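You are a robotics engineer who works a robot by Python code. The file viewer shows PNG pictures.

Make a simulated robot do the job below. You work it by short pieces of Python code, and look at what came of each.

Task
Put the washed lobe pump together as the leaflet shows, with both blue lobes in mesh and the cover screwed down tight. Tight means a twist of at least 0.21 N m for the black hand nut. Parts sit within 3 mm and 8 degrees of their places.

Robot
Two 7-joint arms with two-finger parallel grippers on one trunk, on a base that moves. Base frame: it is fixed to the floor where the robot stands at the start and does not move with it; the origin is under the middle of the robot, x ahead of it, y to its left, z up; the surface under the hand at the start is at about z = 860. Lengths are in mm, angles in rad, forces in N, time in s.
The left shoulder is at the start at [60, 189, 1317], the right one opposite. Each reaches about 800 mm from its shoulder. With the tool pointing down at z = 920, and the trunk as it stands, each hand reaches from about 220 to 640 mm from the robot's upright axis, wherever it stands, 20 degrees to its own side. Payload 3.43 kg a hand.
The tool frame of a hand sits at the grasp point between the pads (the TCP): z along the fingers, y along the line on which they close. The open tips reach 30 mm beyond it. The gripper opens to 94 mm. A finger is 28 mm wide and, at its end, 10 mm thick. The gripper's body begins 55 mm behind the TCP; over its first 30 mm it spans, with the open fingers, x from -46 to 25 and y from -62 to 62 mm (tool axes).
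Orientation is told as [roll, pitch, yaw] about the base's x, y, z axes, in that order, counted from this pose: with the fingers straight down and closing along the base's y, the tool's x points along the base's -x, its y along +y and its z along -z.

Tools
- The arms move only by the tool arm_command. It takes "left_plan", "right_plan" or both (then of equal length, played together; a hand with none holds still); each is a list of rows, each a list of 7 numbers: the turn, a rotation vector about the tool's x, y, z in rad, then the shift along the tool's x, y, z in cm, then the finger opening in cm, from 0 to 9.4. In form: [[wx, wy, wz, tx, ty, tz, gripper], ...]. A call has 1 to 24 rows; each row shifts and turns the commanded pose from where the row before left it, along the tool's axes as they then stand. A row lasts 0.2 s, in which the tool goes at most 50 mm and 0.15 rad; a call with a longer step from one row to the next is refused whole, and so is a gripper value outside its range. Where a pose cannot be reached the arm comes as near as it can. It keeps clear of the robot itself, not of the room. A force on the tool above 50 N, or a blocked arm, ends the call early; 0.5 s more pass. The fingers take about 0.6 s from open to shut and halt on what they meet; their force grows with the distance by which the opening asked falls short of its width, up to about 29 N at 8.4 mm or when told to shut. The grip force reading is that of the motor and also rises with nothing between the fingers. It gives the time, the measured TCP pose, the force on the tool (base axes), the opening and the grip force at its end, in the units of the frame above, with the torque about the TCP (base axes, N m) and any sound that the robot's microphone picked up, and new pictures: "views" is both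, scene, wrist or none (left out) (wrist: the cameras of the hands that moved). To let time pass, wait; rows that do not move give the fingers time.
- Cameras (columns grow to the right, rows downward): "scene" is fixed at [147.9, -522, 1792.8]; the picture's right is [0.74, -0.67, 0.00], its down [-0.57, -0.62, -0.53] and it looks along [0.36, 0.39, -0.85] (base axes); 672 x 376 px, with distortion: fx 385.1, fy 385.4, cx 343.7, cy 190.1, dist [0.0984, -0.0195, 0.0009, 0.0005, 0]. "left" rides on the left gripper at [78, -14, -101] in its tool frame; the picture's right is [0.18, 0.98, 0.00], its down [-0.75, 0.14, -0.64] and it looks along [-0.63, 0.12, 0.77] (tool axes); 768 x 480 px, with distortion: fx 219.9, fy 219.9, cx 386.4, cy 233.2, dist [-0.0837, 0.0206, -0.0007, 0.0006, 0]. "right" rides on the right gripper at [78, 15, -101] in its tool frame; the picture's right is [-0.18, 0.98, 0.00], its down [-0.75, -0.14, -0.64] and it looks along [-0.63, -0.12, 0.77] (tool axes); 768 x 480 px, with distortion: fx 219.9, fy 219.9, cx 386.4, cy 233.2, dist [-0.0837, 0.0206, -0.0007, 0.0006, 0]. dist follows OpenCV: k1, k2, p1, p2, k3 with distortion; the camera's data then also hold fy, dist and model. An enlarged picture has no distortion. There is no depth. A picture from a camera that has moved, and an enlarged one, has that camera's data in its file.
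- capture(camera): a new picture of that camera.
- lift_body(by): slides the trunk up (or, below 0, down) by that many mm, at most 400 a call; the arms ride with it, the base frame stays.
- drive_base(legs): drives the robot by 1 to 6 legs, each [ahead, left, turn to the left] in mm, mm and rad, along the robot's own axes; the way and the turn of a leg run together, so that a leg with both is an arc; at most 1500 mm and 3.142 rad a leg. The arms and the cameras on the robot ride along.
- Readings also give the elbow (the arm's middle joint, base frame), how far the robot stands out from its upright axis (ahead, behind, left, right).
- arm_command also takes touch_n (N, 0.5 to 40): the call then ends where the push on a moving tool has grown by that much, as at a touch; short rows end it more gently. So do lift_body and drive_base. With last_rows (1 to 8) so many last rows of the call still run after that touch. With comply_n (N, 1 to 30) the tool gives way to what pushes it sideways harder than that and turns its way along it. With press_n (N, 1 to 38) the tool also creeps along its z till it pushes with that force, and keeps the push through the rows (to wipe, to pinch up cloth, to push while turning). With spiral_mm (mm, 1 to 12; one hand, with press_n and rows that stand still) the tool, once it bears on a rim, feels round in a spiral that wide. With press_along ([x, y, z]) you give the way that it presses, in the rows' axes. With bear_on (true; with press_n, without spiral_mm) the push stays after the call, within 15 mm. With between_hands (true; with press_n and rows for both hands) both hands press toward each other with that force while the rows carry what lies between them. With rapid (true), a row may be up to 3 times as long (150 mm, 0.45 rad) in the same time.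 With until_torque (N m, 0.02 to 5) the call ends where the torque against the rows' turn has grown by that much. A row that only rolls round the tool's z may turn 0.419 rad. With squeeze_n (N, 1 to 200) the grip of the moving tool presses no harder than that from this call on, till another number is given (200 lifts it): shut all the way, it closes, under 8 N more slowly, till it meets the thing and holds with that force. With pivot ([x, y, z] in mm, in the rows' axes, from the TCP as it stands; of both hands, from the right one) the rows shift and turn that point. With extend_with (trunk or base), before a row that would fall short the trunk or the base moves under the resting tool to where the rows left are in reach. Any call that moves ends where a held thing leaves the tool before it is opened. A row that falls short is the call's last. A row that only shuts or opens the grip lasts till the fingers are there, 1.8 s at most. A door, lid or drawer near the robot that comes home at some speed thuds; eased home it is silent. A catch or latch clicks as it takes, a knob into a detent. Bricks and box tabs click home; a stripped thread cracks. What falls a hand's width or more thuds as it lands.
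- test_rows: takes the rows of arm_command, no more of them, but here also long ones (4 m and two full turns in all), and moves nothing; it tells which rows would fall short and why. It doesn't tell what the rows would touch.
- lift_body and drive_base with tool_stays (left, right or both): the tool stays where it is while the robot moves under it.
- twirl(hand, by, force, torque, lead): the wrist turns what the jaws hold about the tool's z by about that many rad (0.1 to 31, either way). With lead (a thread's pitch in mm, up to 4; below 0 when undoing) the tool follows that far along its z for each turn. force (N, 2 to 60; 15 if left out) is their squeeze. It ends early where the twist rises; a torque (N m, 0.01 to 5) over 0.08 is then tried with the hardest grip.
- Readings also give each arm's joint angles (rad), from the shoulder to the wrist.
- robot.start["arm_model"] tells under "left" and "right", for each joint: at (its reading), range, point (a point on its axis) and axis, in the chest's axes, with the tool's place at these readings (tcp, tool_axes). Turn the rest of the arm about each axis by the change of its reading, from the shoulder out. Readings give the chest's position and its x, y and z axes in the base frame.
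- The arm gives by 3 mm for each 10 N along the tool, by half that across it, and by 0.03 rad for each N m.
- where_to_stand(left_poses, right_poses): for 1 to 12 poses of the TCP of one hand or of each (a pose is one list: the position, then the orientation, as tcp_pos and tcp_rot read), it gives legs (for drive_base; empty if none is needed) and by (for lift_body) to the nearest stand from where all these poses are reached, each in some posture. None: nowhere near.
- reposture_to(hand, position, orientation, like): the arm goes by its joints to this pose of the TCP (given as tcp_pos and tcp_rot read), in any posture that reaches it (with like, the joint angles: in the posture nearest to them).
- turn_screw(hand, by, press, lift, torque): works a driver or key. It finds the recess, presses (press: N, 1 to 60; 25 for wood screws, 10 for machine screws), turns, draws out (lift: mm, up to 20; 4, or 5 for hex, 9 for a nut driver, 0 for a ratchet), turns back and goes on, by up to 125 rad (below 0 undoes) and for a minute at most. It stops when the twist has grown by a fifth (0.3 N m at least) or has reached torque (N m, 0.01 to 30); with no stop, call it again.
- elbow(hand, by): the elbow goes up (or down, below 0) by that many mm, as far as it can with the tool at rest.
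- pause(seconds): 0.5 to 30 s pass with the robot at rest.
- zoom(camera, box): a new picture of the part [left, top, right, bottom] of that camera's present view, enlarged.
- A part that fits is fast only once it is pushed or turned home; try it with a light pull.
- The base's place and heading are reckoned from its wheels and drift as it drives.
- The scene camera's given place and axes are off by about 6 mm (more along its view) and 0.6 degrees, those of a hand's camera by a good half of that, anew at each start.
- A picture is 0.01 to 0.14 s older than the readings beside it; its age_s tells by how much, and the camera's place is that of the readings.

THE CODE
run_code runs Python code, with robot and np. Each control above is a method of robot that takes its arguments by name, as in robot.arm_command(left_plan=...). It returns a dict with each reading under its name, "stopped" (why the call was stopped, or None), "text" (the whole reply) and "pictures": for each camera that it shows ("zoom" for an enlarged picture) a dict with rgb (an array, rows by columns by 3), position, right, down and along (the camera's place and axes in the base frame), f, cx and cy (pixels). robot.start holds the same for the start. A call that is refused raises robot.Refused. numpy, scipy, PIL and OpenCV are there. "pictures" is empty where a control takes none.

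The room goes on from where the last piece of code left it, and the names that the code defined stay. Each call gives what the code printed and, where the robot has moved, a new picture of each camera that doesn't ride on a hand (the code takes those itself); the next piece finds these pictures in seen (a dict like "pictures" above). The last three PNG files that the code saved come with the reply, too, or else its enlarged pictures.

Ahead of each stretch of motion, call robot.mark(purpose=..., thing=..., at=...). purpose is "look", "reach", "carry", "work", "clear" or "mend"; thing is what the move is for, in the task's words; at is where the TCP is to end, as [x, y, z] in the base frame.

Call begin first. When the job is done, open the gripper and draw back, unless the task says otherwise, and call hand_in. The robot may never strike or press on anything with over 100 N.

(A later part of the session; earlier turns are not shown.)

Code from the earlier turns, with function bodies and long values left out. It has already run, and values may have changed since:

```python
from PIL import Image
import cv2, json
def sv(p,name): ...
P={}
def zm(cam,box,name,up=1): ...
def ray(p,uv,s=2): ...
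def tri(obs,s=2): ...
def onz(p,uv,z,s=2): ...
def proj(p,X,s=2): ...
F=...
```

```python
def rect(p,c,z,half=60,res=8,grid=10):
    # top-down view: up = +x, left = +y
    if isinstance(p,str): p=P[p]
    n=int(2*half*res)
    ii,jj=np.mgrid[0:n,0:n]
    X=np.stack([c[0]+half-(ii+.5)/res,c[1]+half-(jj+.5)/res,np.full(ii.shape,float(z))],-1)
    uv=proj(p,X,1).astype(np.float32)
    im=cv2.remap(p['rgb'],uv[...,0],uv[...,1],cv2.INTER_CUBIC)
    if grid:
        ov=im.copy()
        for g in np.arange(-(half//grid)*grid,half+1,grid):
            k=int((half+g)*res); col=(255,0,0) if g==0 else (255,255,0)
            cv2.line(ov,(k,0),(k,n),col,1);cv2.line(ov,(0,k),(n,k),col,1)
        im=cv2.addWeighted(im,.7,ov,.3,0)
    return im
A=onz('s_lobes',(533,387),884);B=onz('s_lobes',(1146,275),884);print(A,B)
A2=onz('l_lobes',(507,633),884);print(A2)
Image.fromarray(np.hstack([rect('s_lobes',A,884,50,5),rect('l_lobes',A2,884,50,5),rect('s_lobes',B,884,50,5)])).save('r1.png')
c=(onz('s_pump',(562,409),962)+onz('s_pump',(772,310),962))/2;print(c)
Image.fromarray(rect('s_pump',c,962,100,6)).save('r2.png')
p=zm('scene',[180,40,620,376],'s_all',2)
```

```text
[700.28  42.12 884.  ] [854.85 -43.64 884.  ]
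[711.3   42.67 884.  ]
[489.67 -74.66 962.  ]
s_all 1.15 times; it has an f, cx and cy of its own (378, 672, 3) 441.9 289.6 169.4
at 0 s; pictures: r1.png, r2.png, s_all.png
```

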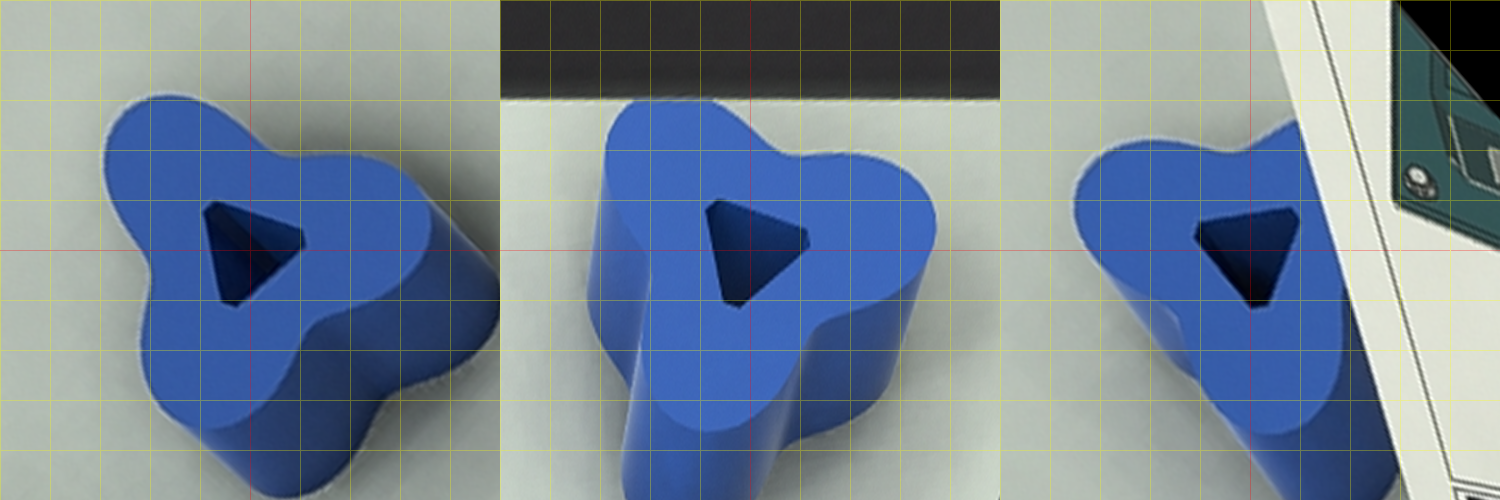

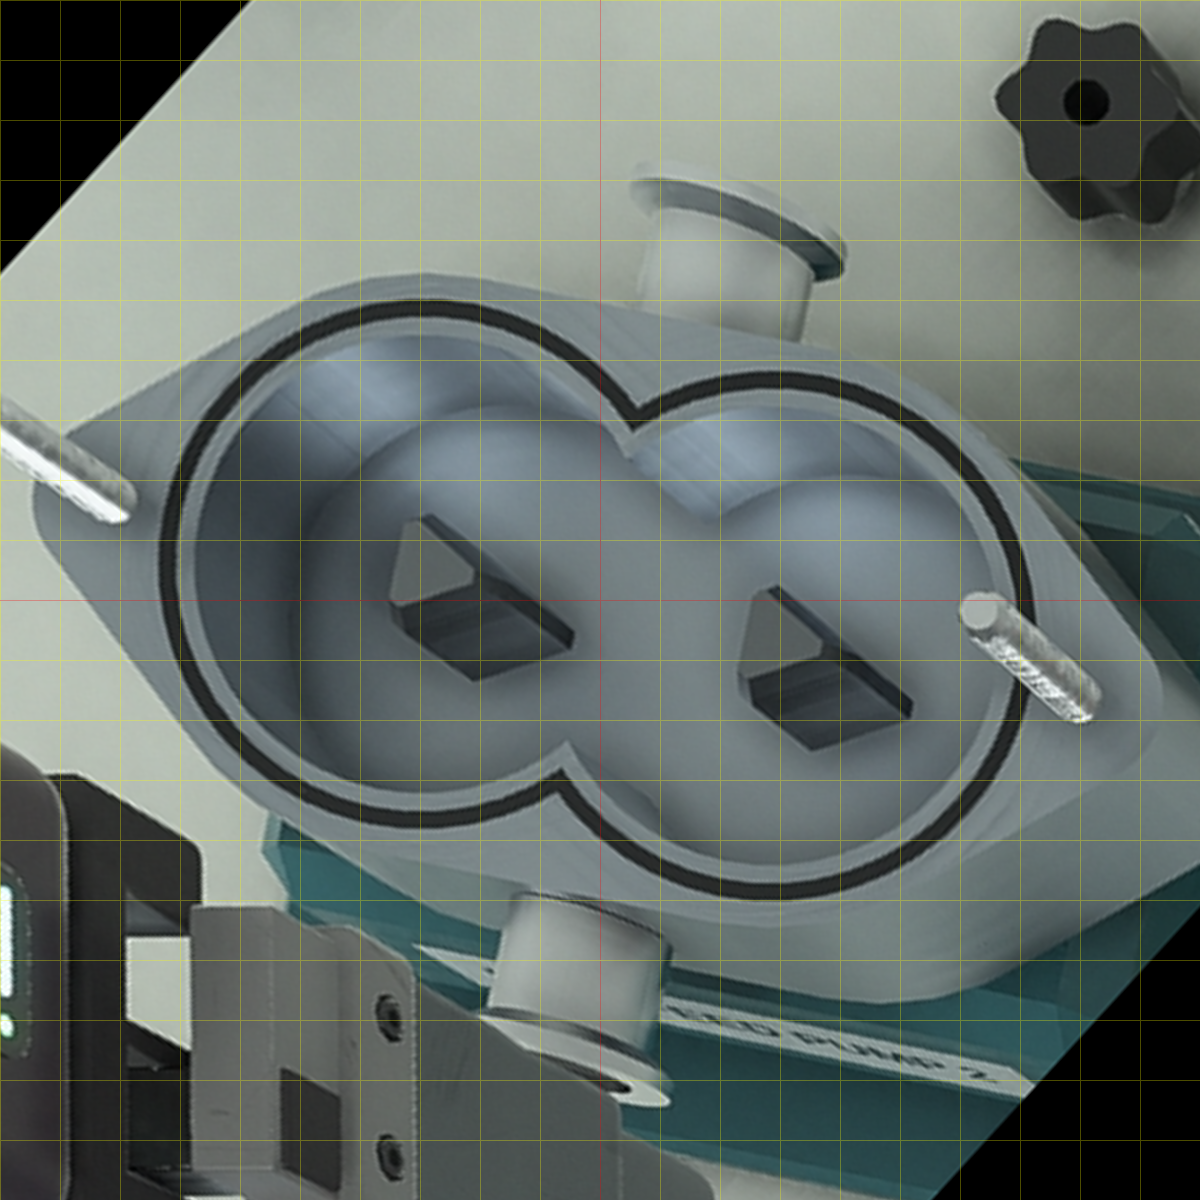

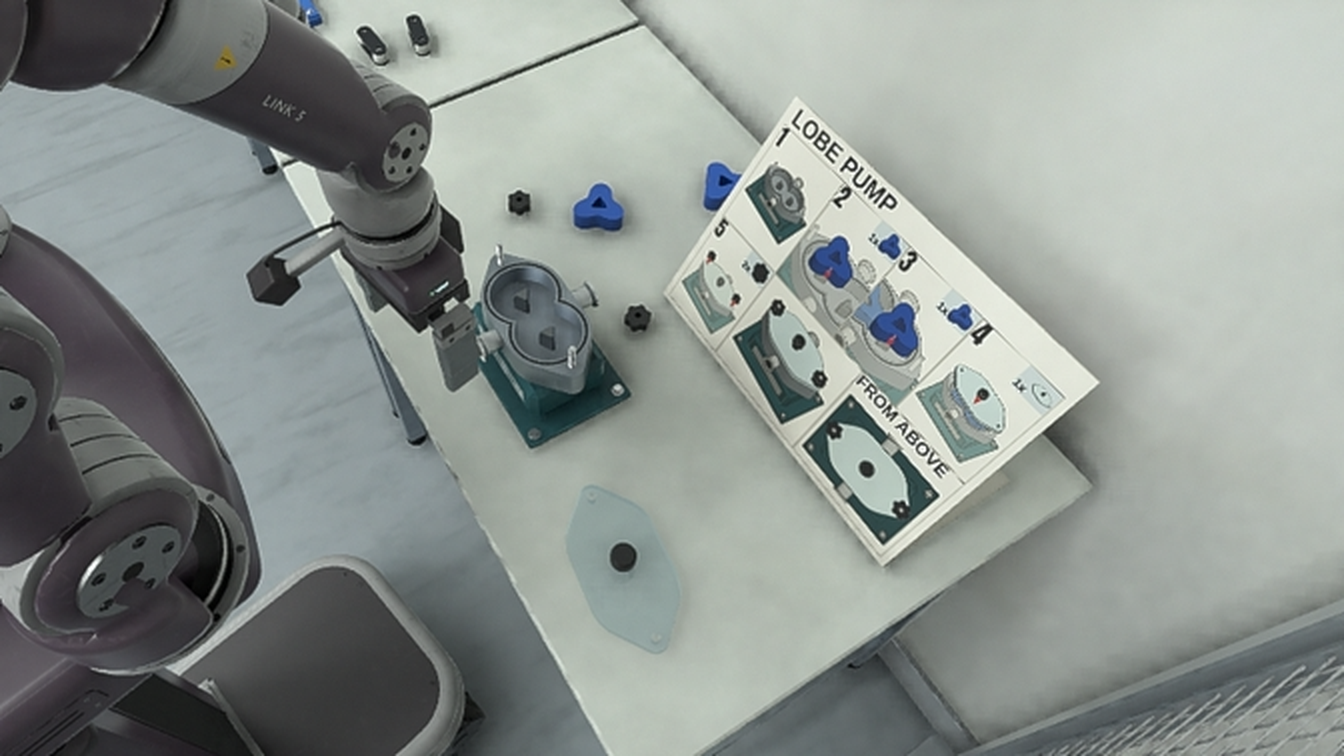

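```python
bl=onz('s_all',(664,296),860);br=onz('s_all',(886,567),860);bk=onz('s_leaf2',(862,503),860)
print('leaf',bl,br,bk,np.linalg.norm(bl-br))
e=(bl-br)/np.linalg.norm(bl-br)
for uv,b in [((797,97),bl),((1099,382),br)]:
    o,d=ray('s_all',uv); t=((b-o)@e)/(d@e); print(o+t*d)
for z in [1050,1075,1100,1125]:
    a,b=onz('s_all',(797,97),z),onz('s_all',(1099,382),z);print(z,a,b,np.linalg.norm(a-b))
print('table',[onz('s_all',uv,860) for uv in [(283,165),(608,750),(1092,487),(638,26)]])
print('legs',[onz('s_all',uv,0) for uv in [(415,440),(268,170),(853,665)]])
print('base',[onz('s_all',(335,556),z) for z in (200,300,400)],[onz('s_all',(460,690),z) for z in (200,300,400)])
```

```text
leaf [ 669.88 -112.08  860.  ] [ 592.83 -522.69  860.  ] [ 776.67 -558.29  860.  ] 417.7815077054685
[ 816.79 -139.65 1122.82]
[ 719.23 -546.41 1143.08]
1050 [ 889.49  -98.09 1050.  ] [ 801.08 -549.91 1050.  ] 460.391738329569
1075 [ 864.53 -112.36 1075.  ] [ 779.1  -548.97 1075.  ] 444.8965936631188
1100 [ 839.57 -126.62 1100.  ] [ 757.11 -548.03 1100.  ] 429.4014489966686
1125 [ 814.61 -140.89 1125.  ] [ 735.13 -547.09 1125.  ] 413.90630433021846
table [array([431.39, 414.8 , 860.  ]), array([ 249.08, -451.79,  860.  ]), array([ 839.02, -623.32,  860.  ]), array([1016.49,  288.89,  860.  ])]
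legs [array([459.7 , 365.19,   0.  ]), array([ 652.55, 1290.28,   -0.  ]), array([ 798.23, -598.93,    0.  ])]
base [array([173.9, 175.7, 200. ]), array([172.26, 131.9 , 300.  ]), array([170.63,  88.1 , 400.  ])] [array([ 198.8 , -163.97,  200.  ]), array([ 195.6 , -186.45,  300.  ]), array([ 192.4 , -208.93,  400.  ])]
at 0 s; pictures: none, as the robot has not moved
```

```python
d2r=np.pi/180
LP=[[858,-38,904,0,0,-21*d2r],[858,-38,1000,0,0,-21*d2r],[704,37,904,0,0,10*d2r],[498,-48,1030,0,0,-12*d2r],[490,-100,1030,0,0,-72*d2r],[490,-100,990,0,0,-72*d2r],[630,124,897,0,0,0],[510,9,1050,0,0,0]]
RP=[[387,-330,910,0,0,-20*d2r],[387,-330,1060,0,0,-20*d2r],[493,-72,1060,0,0,-12*d2r],[615,-119,897,0,0,30*d2r],[476,-152,1010,0,0,0]]
r=robot.where_to_stand(left_poses=LP,right_poses=RP);print(r['text'])
r=robot.where_to_stand(left_poses=LP);print(r['text'])
r=robot.where_to_stand(left_poses=LP[2:],right_poses=RP);print(r['text'])
zm('right',[600,150,768,330],'r_lfinger',2)
zm('scene',[0,100,320,376],'s_robot',2)
zm('scene',[185,90,325,220],'s_hand',2)
```

```text
legs: [[300.0, 150.0, 0.0], [0.0, 0.0, -1.047]]
by: 100.0
legs: [[300.0, 150.0, 0.0], [0.0, 0.0, -1.047]]
by: 0.0
legs: [[150.0, 0.0, 0.0], [0.0, 0.0, -0.262]]
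by: -100.0
r_lfinger 2.45 times; it has an f, cx and cy of its own (480, 768, 3) 538.9 -387.1 220.7
s_robot 1.39 times; it has an f, cx and cy of its own (378, 672, 3) 536.1 463.7 124.6
s_hand 2.92 times; it has an f, cx and cy of its own (378, 672, 3) 1125.2 591.3 290.4
at 0 s; pictures: scene, r_lfinger.png, s_robot.png, s_hand.png
```

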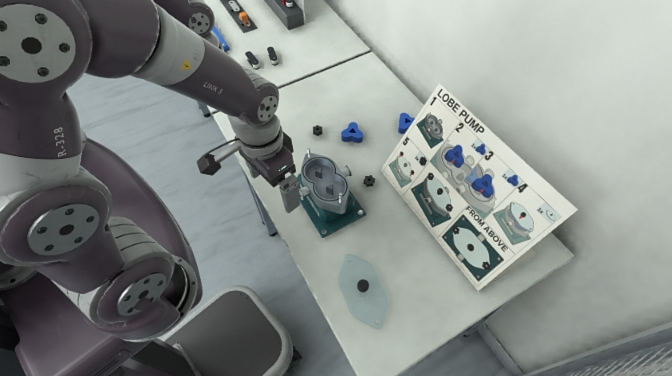

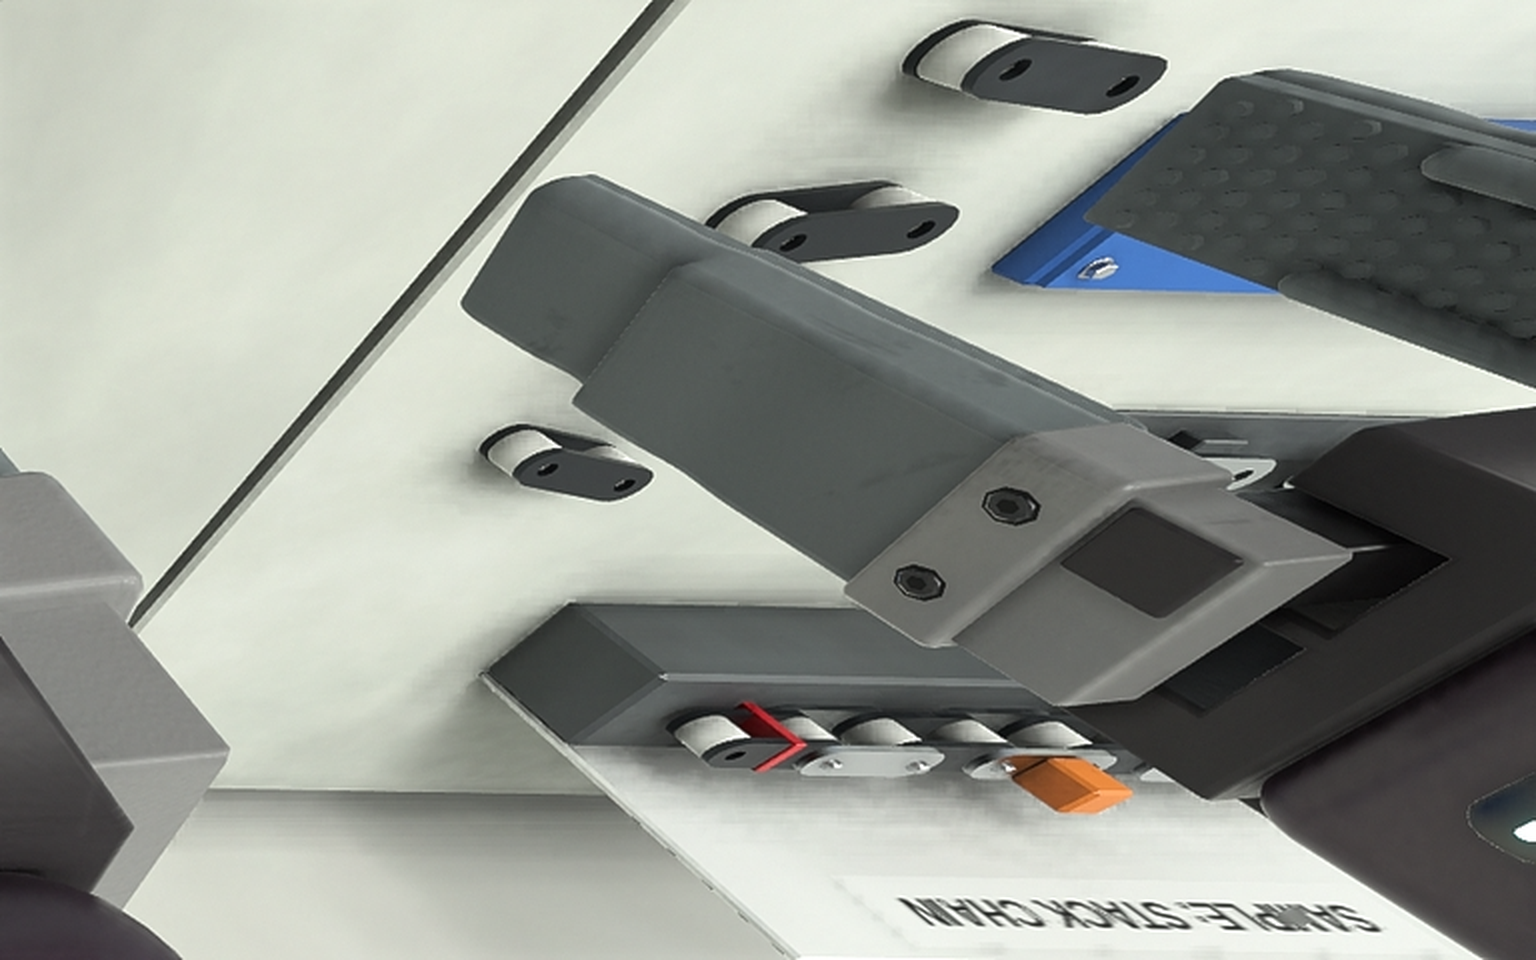

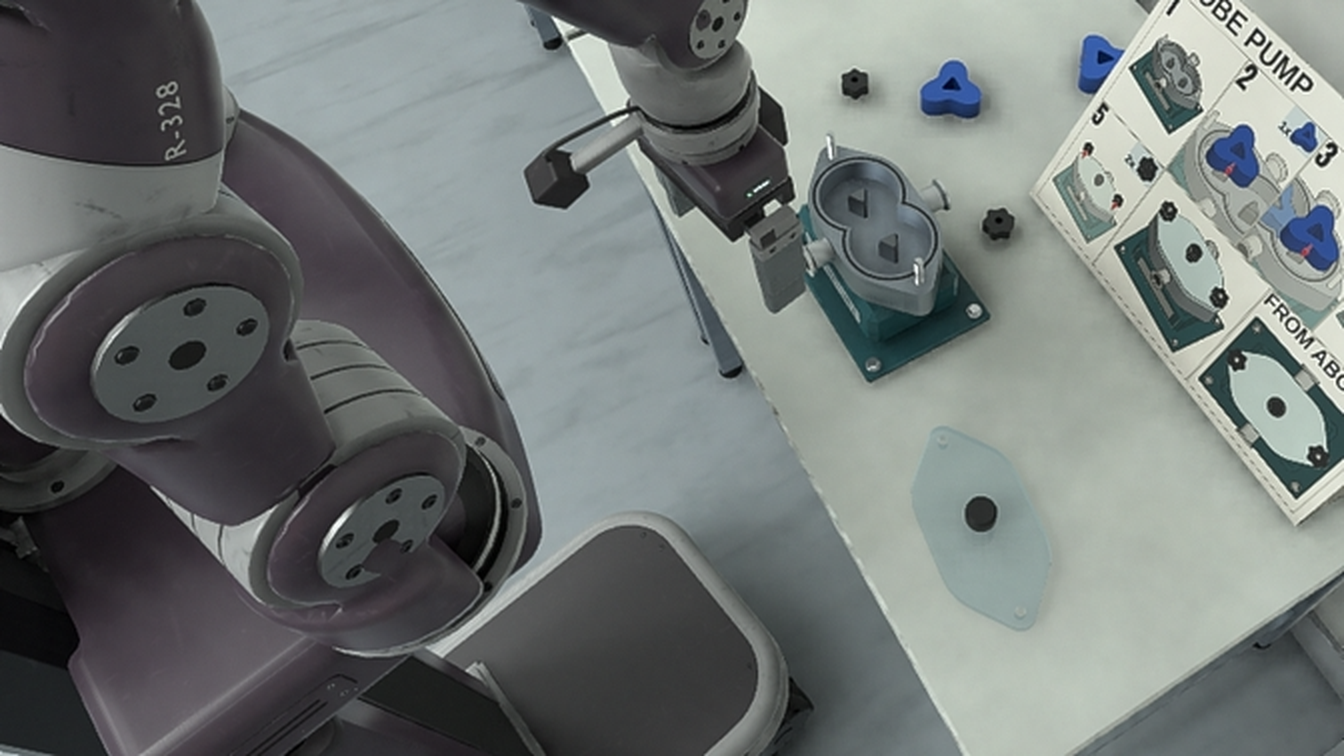

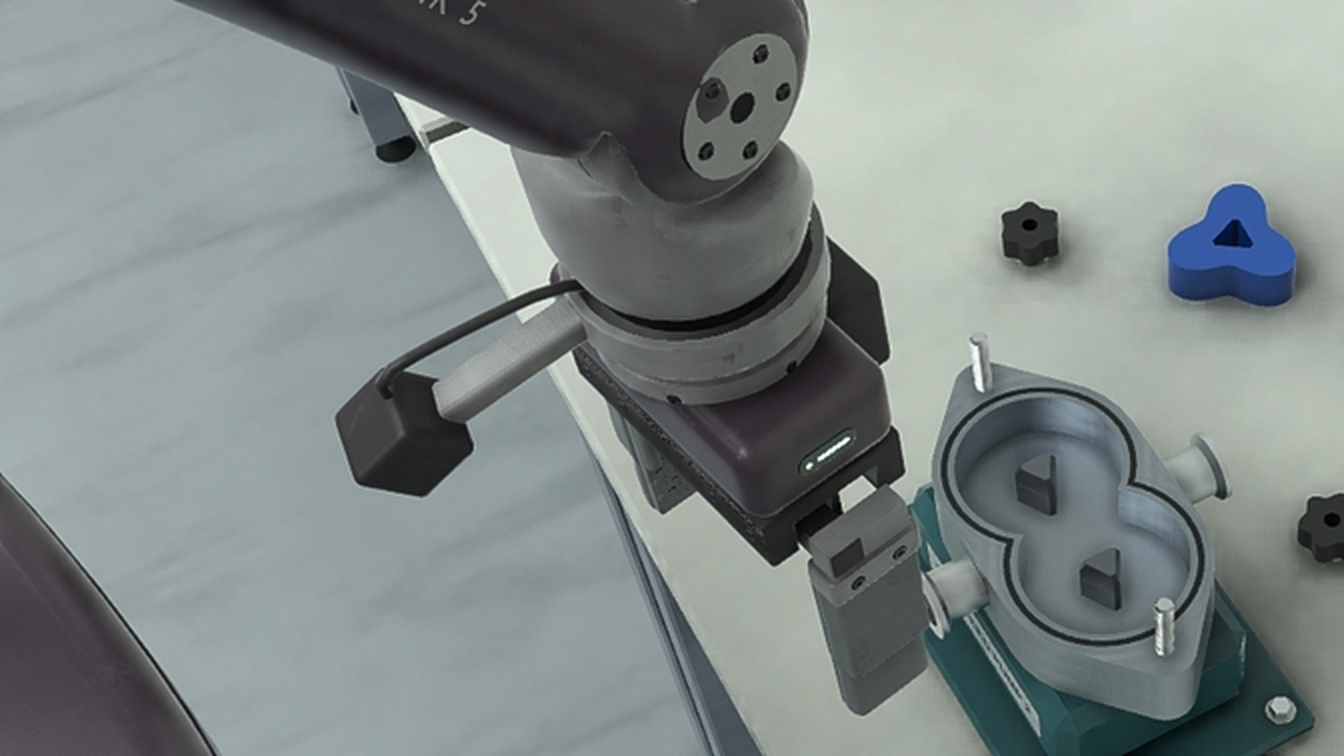

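```python
for uv in [(235,108),(330,160),(420,255),(490,380),(530,470),(540,535),(520,570),(450,615),(380,655)]:
    print(uv,[onz('s_robot',uv,z)[:2] for z in (900,1000,1100,1200,1300)])
zm('right',[180,0,720,140],'r_floor',2)
zm('left',[150,0,650,230],'l_floor',2)
zm('scene',[40,130,260,376],'s_chest',2)
im=P['s_chest']['rgb'].astype(float); Image.fromarray((255*(im/255)**0.55).astype(np.uint8)).resize((1344,756),Image.LANCZOS).save('s_chest.png')
```

```text
(235, 108) [array([100.32, 529.07]), array([105.65, 411.34]), array([110.98, 293.61]), array([116.31, 175.89]), array([121.64,  58.16])]
(330, 160) [array([143.9 , 394.72]), array([144.34, 292.04]), array([144.79, 189.36]), array([145.24,  86.68]), array([145.69, -16.  ])]
(420, 255) [array([156.1 , 225.79]), array([155.18, 142.03]), array([154.26,  58.28]), array([153.34, -25.48]), array([ 152.43, -109.24])]
(490, 380) [array([137.54,  60.14]), array([138.7 ,  -5.06]), array([139.86, -70.27]), array([ 141.02, -135.47]), array([ 142.18, -200.67])]
(530, 470) [array([118.99, -39.64]), array([122.23, -93.67]), array([ 125.46, -147.7 ]), array([ 128.7 , -201.73]), array([ 131.94, -255.75])]
(540, 535) [array([ 94.88, -95.33]), array([ 100.82, -143.12]), array([ 106.76, -190.91]), array([ 112.7, -238.7]), array([ 118.64, -286.49])]
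(520, 570) [array([  67.02, -109.64]), array([  76.08, -155.83]), array([  85.14, -202.02]), array([  94.2, -248.2]), array([ 103.26, -294.39])]
(450, 615) [array([   6.11, -103.11]), array([  21.99, -150.03]), array([  37.87, -196.95]), array([  53.75, -243.87]), array([  69.64, -290.78])]
(380, 655) [array([-50.41, -93.36]), array([ -28.2 , -141.38]), array([  -5.99, -189.39]), array([  16.22, -237.4 ]), array([  38.44, -285.41])]
r_floor 1.32 times; it has an f, cx and cy of its own (480, 768, 3) 289.6 296.7 457.5
l_floor 1.41 times; it has an f, cx and cy of its own (480, 768, 3) 309.6 363.6 419.7
s_chest 1.57 times; it has an f, cx and cy of its own (378, 672, 3) 604.2 522.6 93.5
at 0 s; pictures: r_floor.png, l_floor.png, s_chest.png
```

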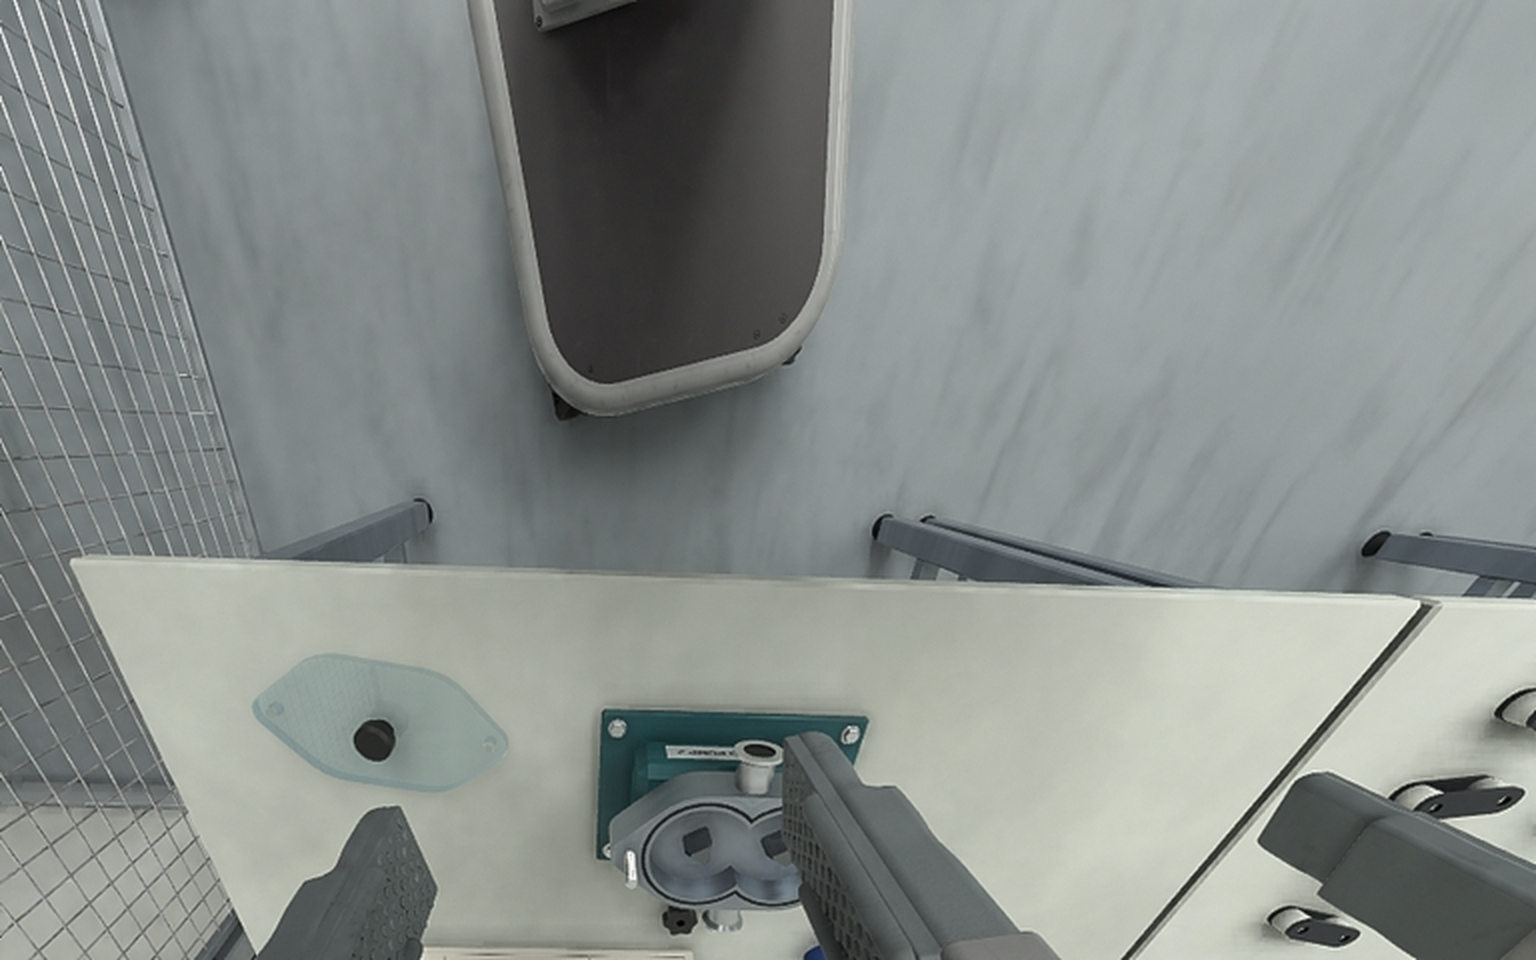

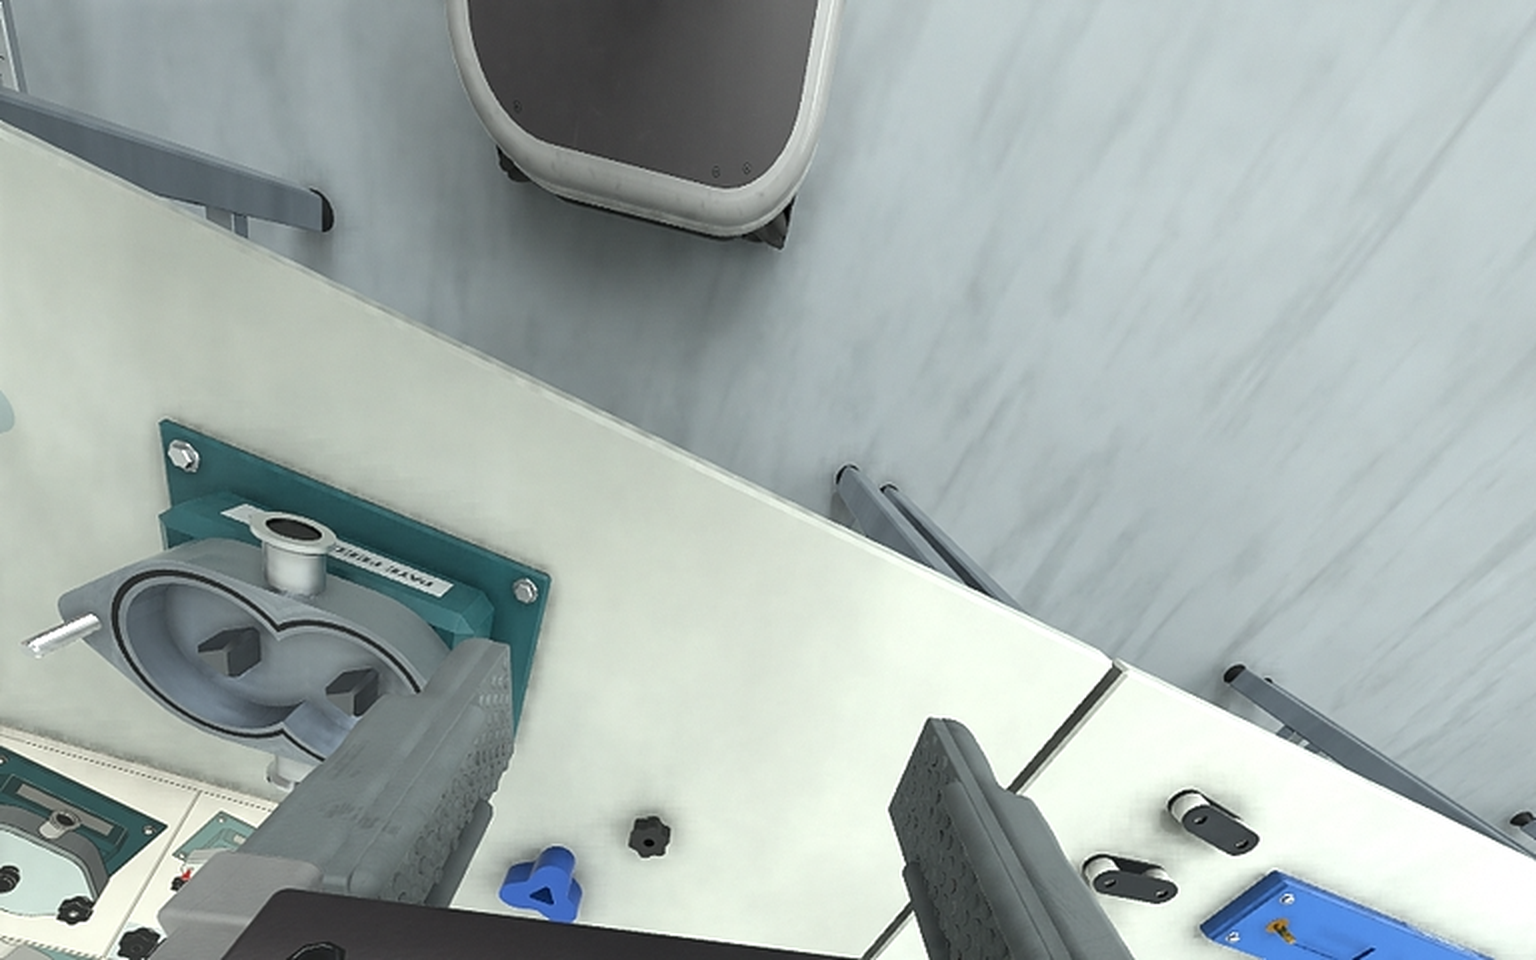

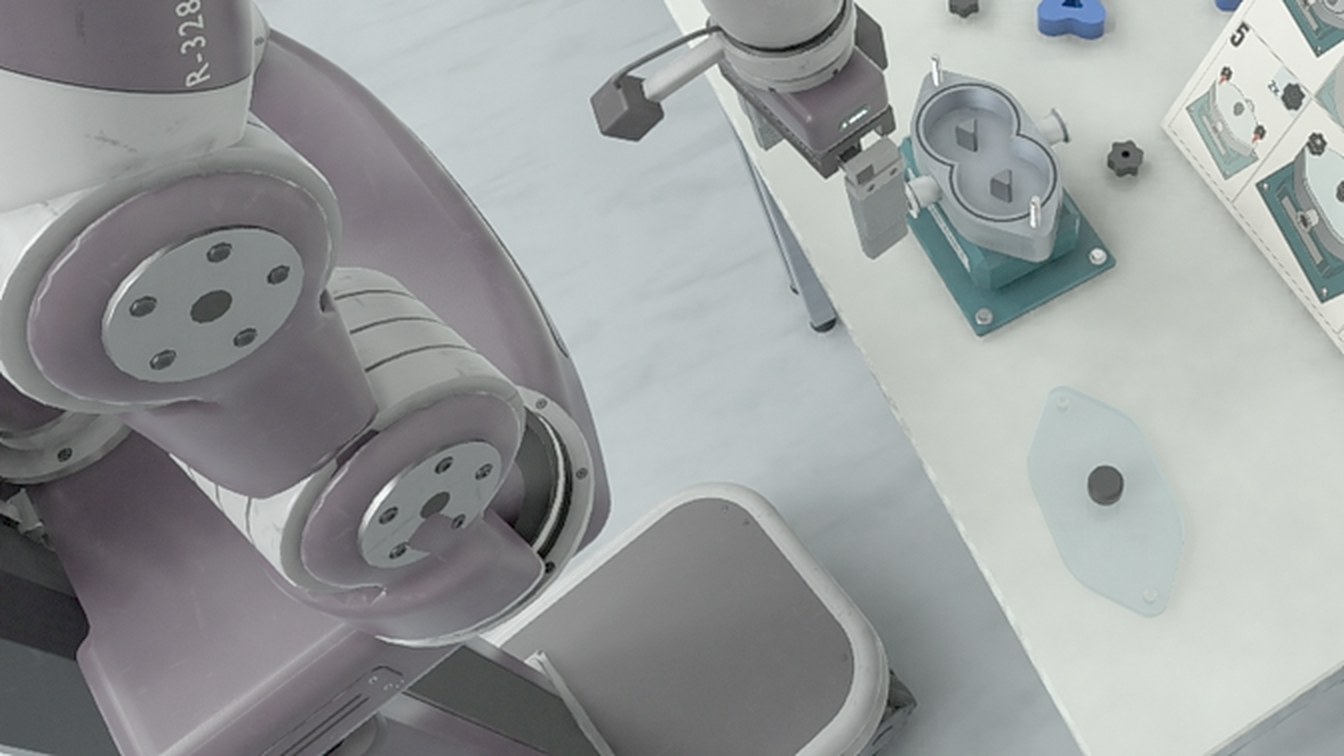

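```python
from scipy.spatial.transform import Rotation as Rot, Slerp
R0=np.diag([-1.,1,-1])
def Rm(rpy): return Rot.from_euler('xyz',rpy).as_matrix()@R0
def Ry(deg): return Rm([0,0,deg*d2r])
def rows_from(p,R,seq):
    out=[];p=np.array(p,float)
    for q,Q,g in seq:
        q=np.array(q,float)
        out.append([*map(float,Rot.from_matrix(R.T@Q).as_rotvec()),*map(float,R.T@(q-p)/10),float(g/10)]);p,R=q,Q
    return out
S=robot.start
def test_stand(c,h,dz,hand,poses):
    Rz=Rot.from_euler('z',-h*d2r).as_matrix()
    seq=[(Rz@(np.array(q[:3])-[c[0],c[1],dz]),Ry(q[3]-h),60) for q in poses]
    r=robot.test_rows(**{hand+'_plan':rows_from(S[hand+'_tcp_pos'],Rm(S[hand+'_tcp_rot']),seq)})
    return r['text']
Lq=[[704,37,1000,10],[704,37,904,10],[704,37,1040,10],[498,-45,1050,-12],[498,-45,992,-12],[498,-45,1050,-12],[858,-38,1000,-21],[858,-38,904,-21],[858,-38,980,-21],[487,-101,1050,-72],[487,-101,992,-72],[487,-101,1060,-72],[630,124,1000,-30],[630,124,897,-30],[510,9,1060,-30],[510,9,1005,-30],[510,9,1005,-120],[510,9,1005,40]]
Rq=[[387,-330,1000,-20],[387,-330,905,-20],[387,-330,1060,-20],[493,-72,1060,-12],[493,-72,1005,-12],[493,-72,1060,-12],[615,-119,1000,30],[615,-119,897,30],[476,-152,1060,0],[476,-152,1005,0],[476,-152,1005,90],[476,-152,1005,-80]]
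for c,h,dz in [((200,60),-45,0),((180,80),-50,0),((160,60),-50,-50),((190,110),-55,0),((200,0),-30,0)]:
    print(c,h,dz);print(' L',test_stand(c,h,dz,'left',Lq));print(' R',test_stand(c,h,dz,'right',Rq))
```

```text
(200, 60) -45 0
 L left hand would fall short: row 15, 16 (row 15: the arm would meet the robot's body; short by 69.0 mm and 0.0 rad; another posture of the arm reaches the last pose; with extend_with the robot looks for a place from which the rows are in reach)
 R right hand would fall short: row 4, 5, 6, 7, 8, 9 (row 4: the arm would meet the other arm; short by 42.0 mm and 0.017 rad; another posture of the arm reaches the last pose; with extend_with the robot looks for a place from which the rows are in reach)
(180, 80) -50 0
 L every row is in reach
 R right hand would fall short: row 4, 5, 6, 7, 8, 9, 10, 11, 12 (row 4: the arm would meet the other arm; short by 115.0 mm and 0.07 rad; no clear posture reaches the last pose from here; it does with the base 100.0 mm ahead and 0.0 to the left; it does with the tool turned by [0.244, 0.07, 0.0] rad about the base axes; with extend_with the robot looks for a place from which the rows are in reach)
(160, 60) -50 -50
 L left hand would fall short: row 17, 18 (row 17: the arm would meet the robot's body; short by 0.0 mm and 1.361 rad; another posture of the arm reaches the last pose; with extend_with the robot looks for a place from which the rows are in reach)
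 R right hand would fall short: row 4, 5, 6, 7, 8, 9, 10, 11, 12 (row 4: the arm would meet the other arm; short by 131.0 mm and 0.07 rad; no clear posture reaches the last pose from here; it does with the base 71.0 mm ahead and 71.0 to the left; it does with the tool turned by [0.506, 0.14, 0.0] rad about the base axes; with extend_with the robot looks for a place from which the rows are in reach)
(190, 110) -55 0
 L every row is in reach
 R right hand would fall short: row 4, 5, 6, 7, 8, 9, 10, 11, 12 (row 4: the arm would meet the other arm; short by 122.0 mm and 0.07 rad; no clear posture reaches the last pose from here; it does with the base 100.0 mm ahead and 0.0 to the left; it does with the tool turned by [0.227, 0.471, 0.0] rad about the base axes; with extend_with the robot looks for a place from which the rows are in reach)
(200, 0) -30 0
 L left hand would fall short: row 15, 16, 17, 18 (row 15: the arm would meet the robot's body; short by 13.0 mm and 0.0 rad; another posture of the arm reaches the last pose; with extend_with the robot looks for a place from which the rows are in reach)
 R right hand would fall short: row 4, 5, 6, 7, 8, 9 (row 4: the arm would meet the other arm; short by 12.0 mm and 0.0 rad; another posture of the arm reaches the last pose; with extend_with the robot looks for a place from which the rows are in reach)
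at 0 s; pictures: scene
```

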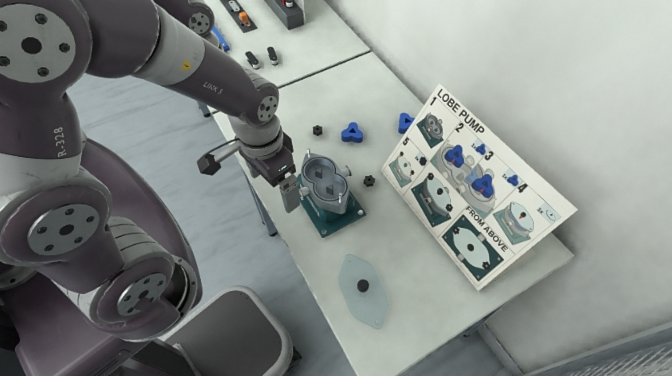

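```python
print(test_stand((185,90),-51,0,'left',Lq))
print(test_stand((170,95),-51,0,'left',Lq))
th=-51*d2r
V=np.array([[np.sin(th),-(1-np.cos(th))],[1-np.cos(th),np.sin(th)]])/th
leg=np.linalg.solve(V,[185,90]);print(leg)
robot.mark(purpose='reach',thing='blue lobes (stand within reach of them and the pump)',at=[540,-123,1159])
last=robot.drive_base(legs=[[float(leg[0]),float(leg[1]),th]]);print(last['text'])
for c in ['left','right']:
    r=robot.capture(camera=c); sv(r['pictures'][c],c+'.png'); P[c+'_full1']=r['pictures'][c]
```

```text
every row is in reach
every row is in reach
[132.57 166.31]
time_s: 2.7
left_tcp_pos: [539.9, -127.4, 1159.4]
left_tcp_rot: [0.0, 0.003, -0.901]
left_wrist_force: [-0.8, 0.0, -0.2]
left_ft_torque: [0.02, 0.0, 0.04]
left_opening: 94.1
left_grasp_force: 0.1
left_joint angles: [-0.14, 0.269, 0.346, 1.991, 0.0, 0.536, 0.138]
left_elbow: [455.3, 20.8, 1579.3]
right_tcp_pos: [267.5, -250.9, 1209.7]
right_tcp_rot: [0.0, 0.002, -0.904]
right_wrist_force: [-0.2, 0.0, -0.4]
right_ft_torque: [0.01, 0.02, 0.0]
right_opening: 93.6
right_grasp_force: 0.1
right_joint angles: [-0.161, 0.033, 0.218, 2.293, 0.0, 0.597, 0.161]
right_elbow: [132.8, -130.1, 1620.6]
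trunk travel left (down, up): [-889.0, 101.0]
robot x, y, heading: [182.2, 92.3, -0.903]
stands out: [436.0, 241.0, 263.0, 264.0]
chest position: [188.3, 87.9, 1316.8]
chest axes: [[0.6193, -0.7851, -0.0016], [0.7851, 0.6193, 0.0], [0.001, -0.0012, 1.0]]
at 3 s; pictures: scene, left.png, right.png
```

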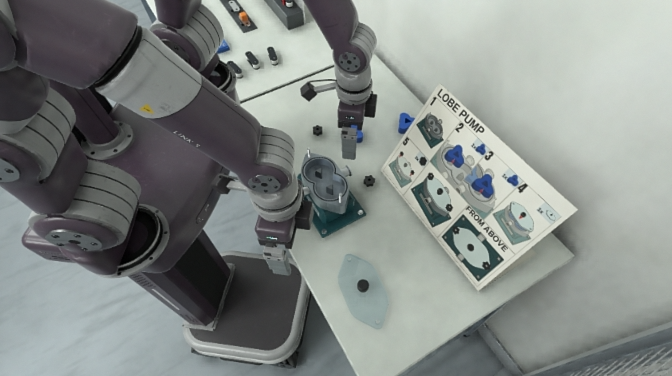

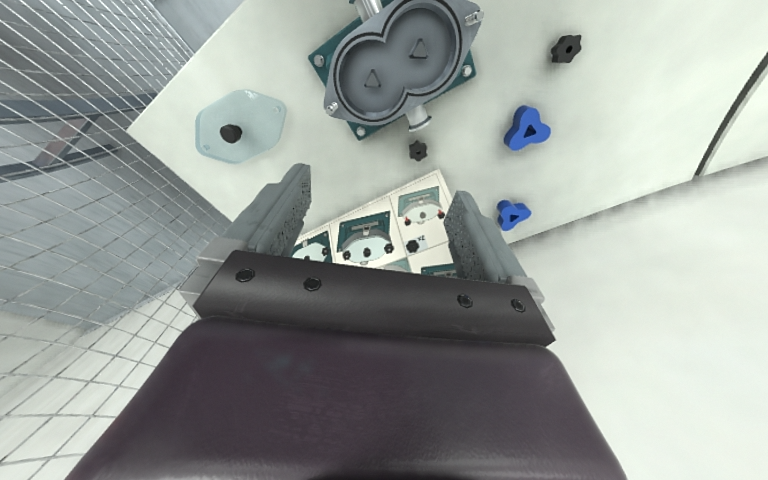

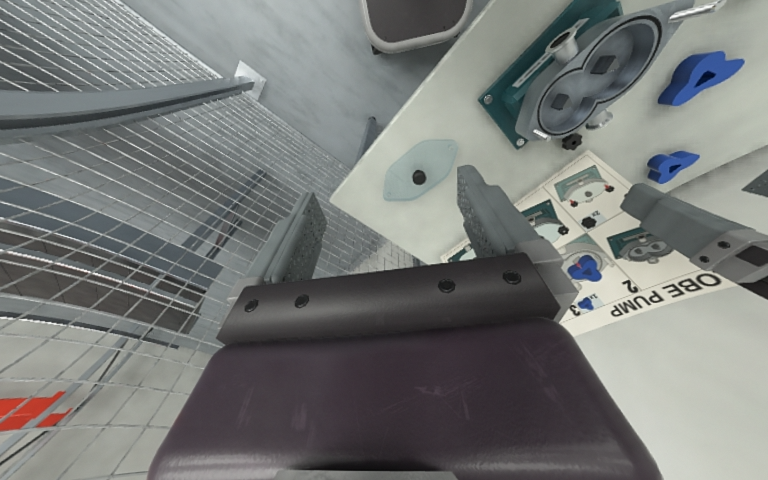

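```python
zm('left',[310,-0,490,140],'l1_pump',2)
zm('left',[490,95,565,160],'l1_A',1)
zm('left',[480,185,550,240],'l1_B',1)
zm('left',[535,25,600,75],'l1_nutL',1)
zm('left',[390,130,450,170],'l1_nutR',1)
zm('left',[185,80,295,170],'l1_cover',1)
zm('right',[500,0,740,160],'r1_pump',2)
zm('right',[370,130,470,210],'r1_cover',1)
def mosaic(names,out,cols=2):
    ims=[P[n]['rgb'] for n in names]
    while len(ims)%cols: ims.append(np.zeros_like(ims[0]))
    Image.fromarray(np.vstack([np.hstack(ims[i:i+cols]) for i in range(0,len(ims),cols)])).save(out)
def show(n,up=2):
    im=Image.fromarray(P[n]['rgb']); im.resize((im.width*up,im.height*up),Image.LANCZOS).save(n+'_v.png')
import time
time.sleep(.05);show('l1_pump');show('r1_pump');mosaic(['l1_A','l1_B','l1_nutL','l1_nutR'],'m1.png')
```

```text
l1_pump 3.03 times; it has an f, cx and cy of its own (480, 768, 3) 666.6 339.7 766.5
l1_A 6.55 times; it has an f, cx and cy of its own (480, 768, 3) 1439.7 -592.0 971.3
l1_B 8.34 times; it has an f, cx and cy of its own (480, 768, 3) 1833.6 -725.8 420.1
l1_nutL 8.37 times; it has an f, cx and cy of its own (480, 768, 3) 1841.0 -1254.9 1896.6
l1_nutR 11.05 times; it has an f, cx and cy of its own (480, 768, 3) 2430.2 4.4 1174.9
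l1_cover 4.71 times; it has an f, cx and cy of its own (480, 768, 3) 1035.6 1120.3 783.7
r1_pump 2.70 times; it has an f, cx and cy of its own (480, 768, 3) 593.7 -282.0 683.5
r1_cover 5.80 times; it has an f, cx and cy of its own (480, 768, 3) 1274.6 183.2 614.9
at 3 s; pictures: l1_pump_v.png, r1_pump_v.png, m1.png
```

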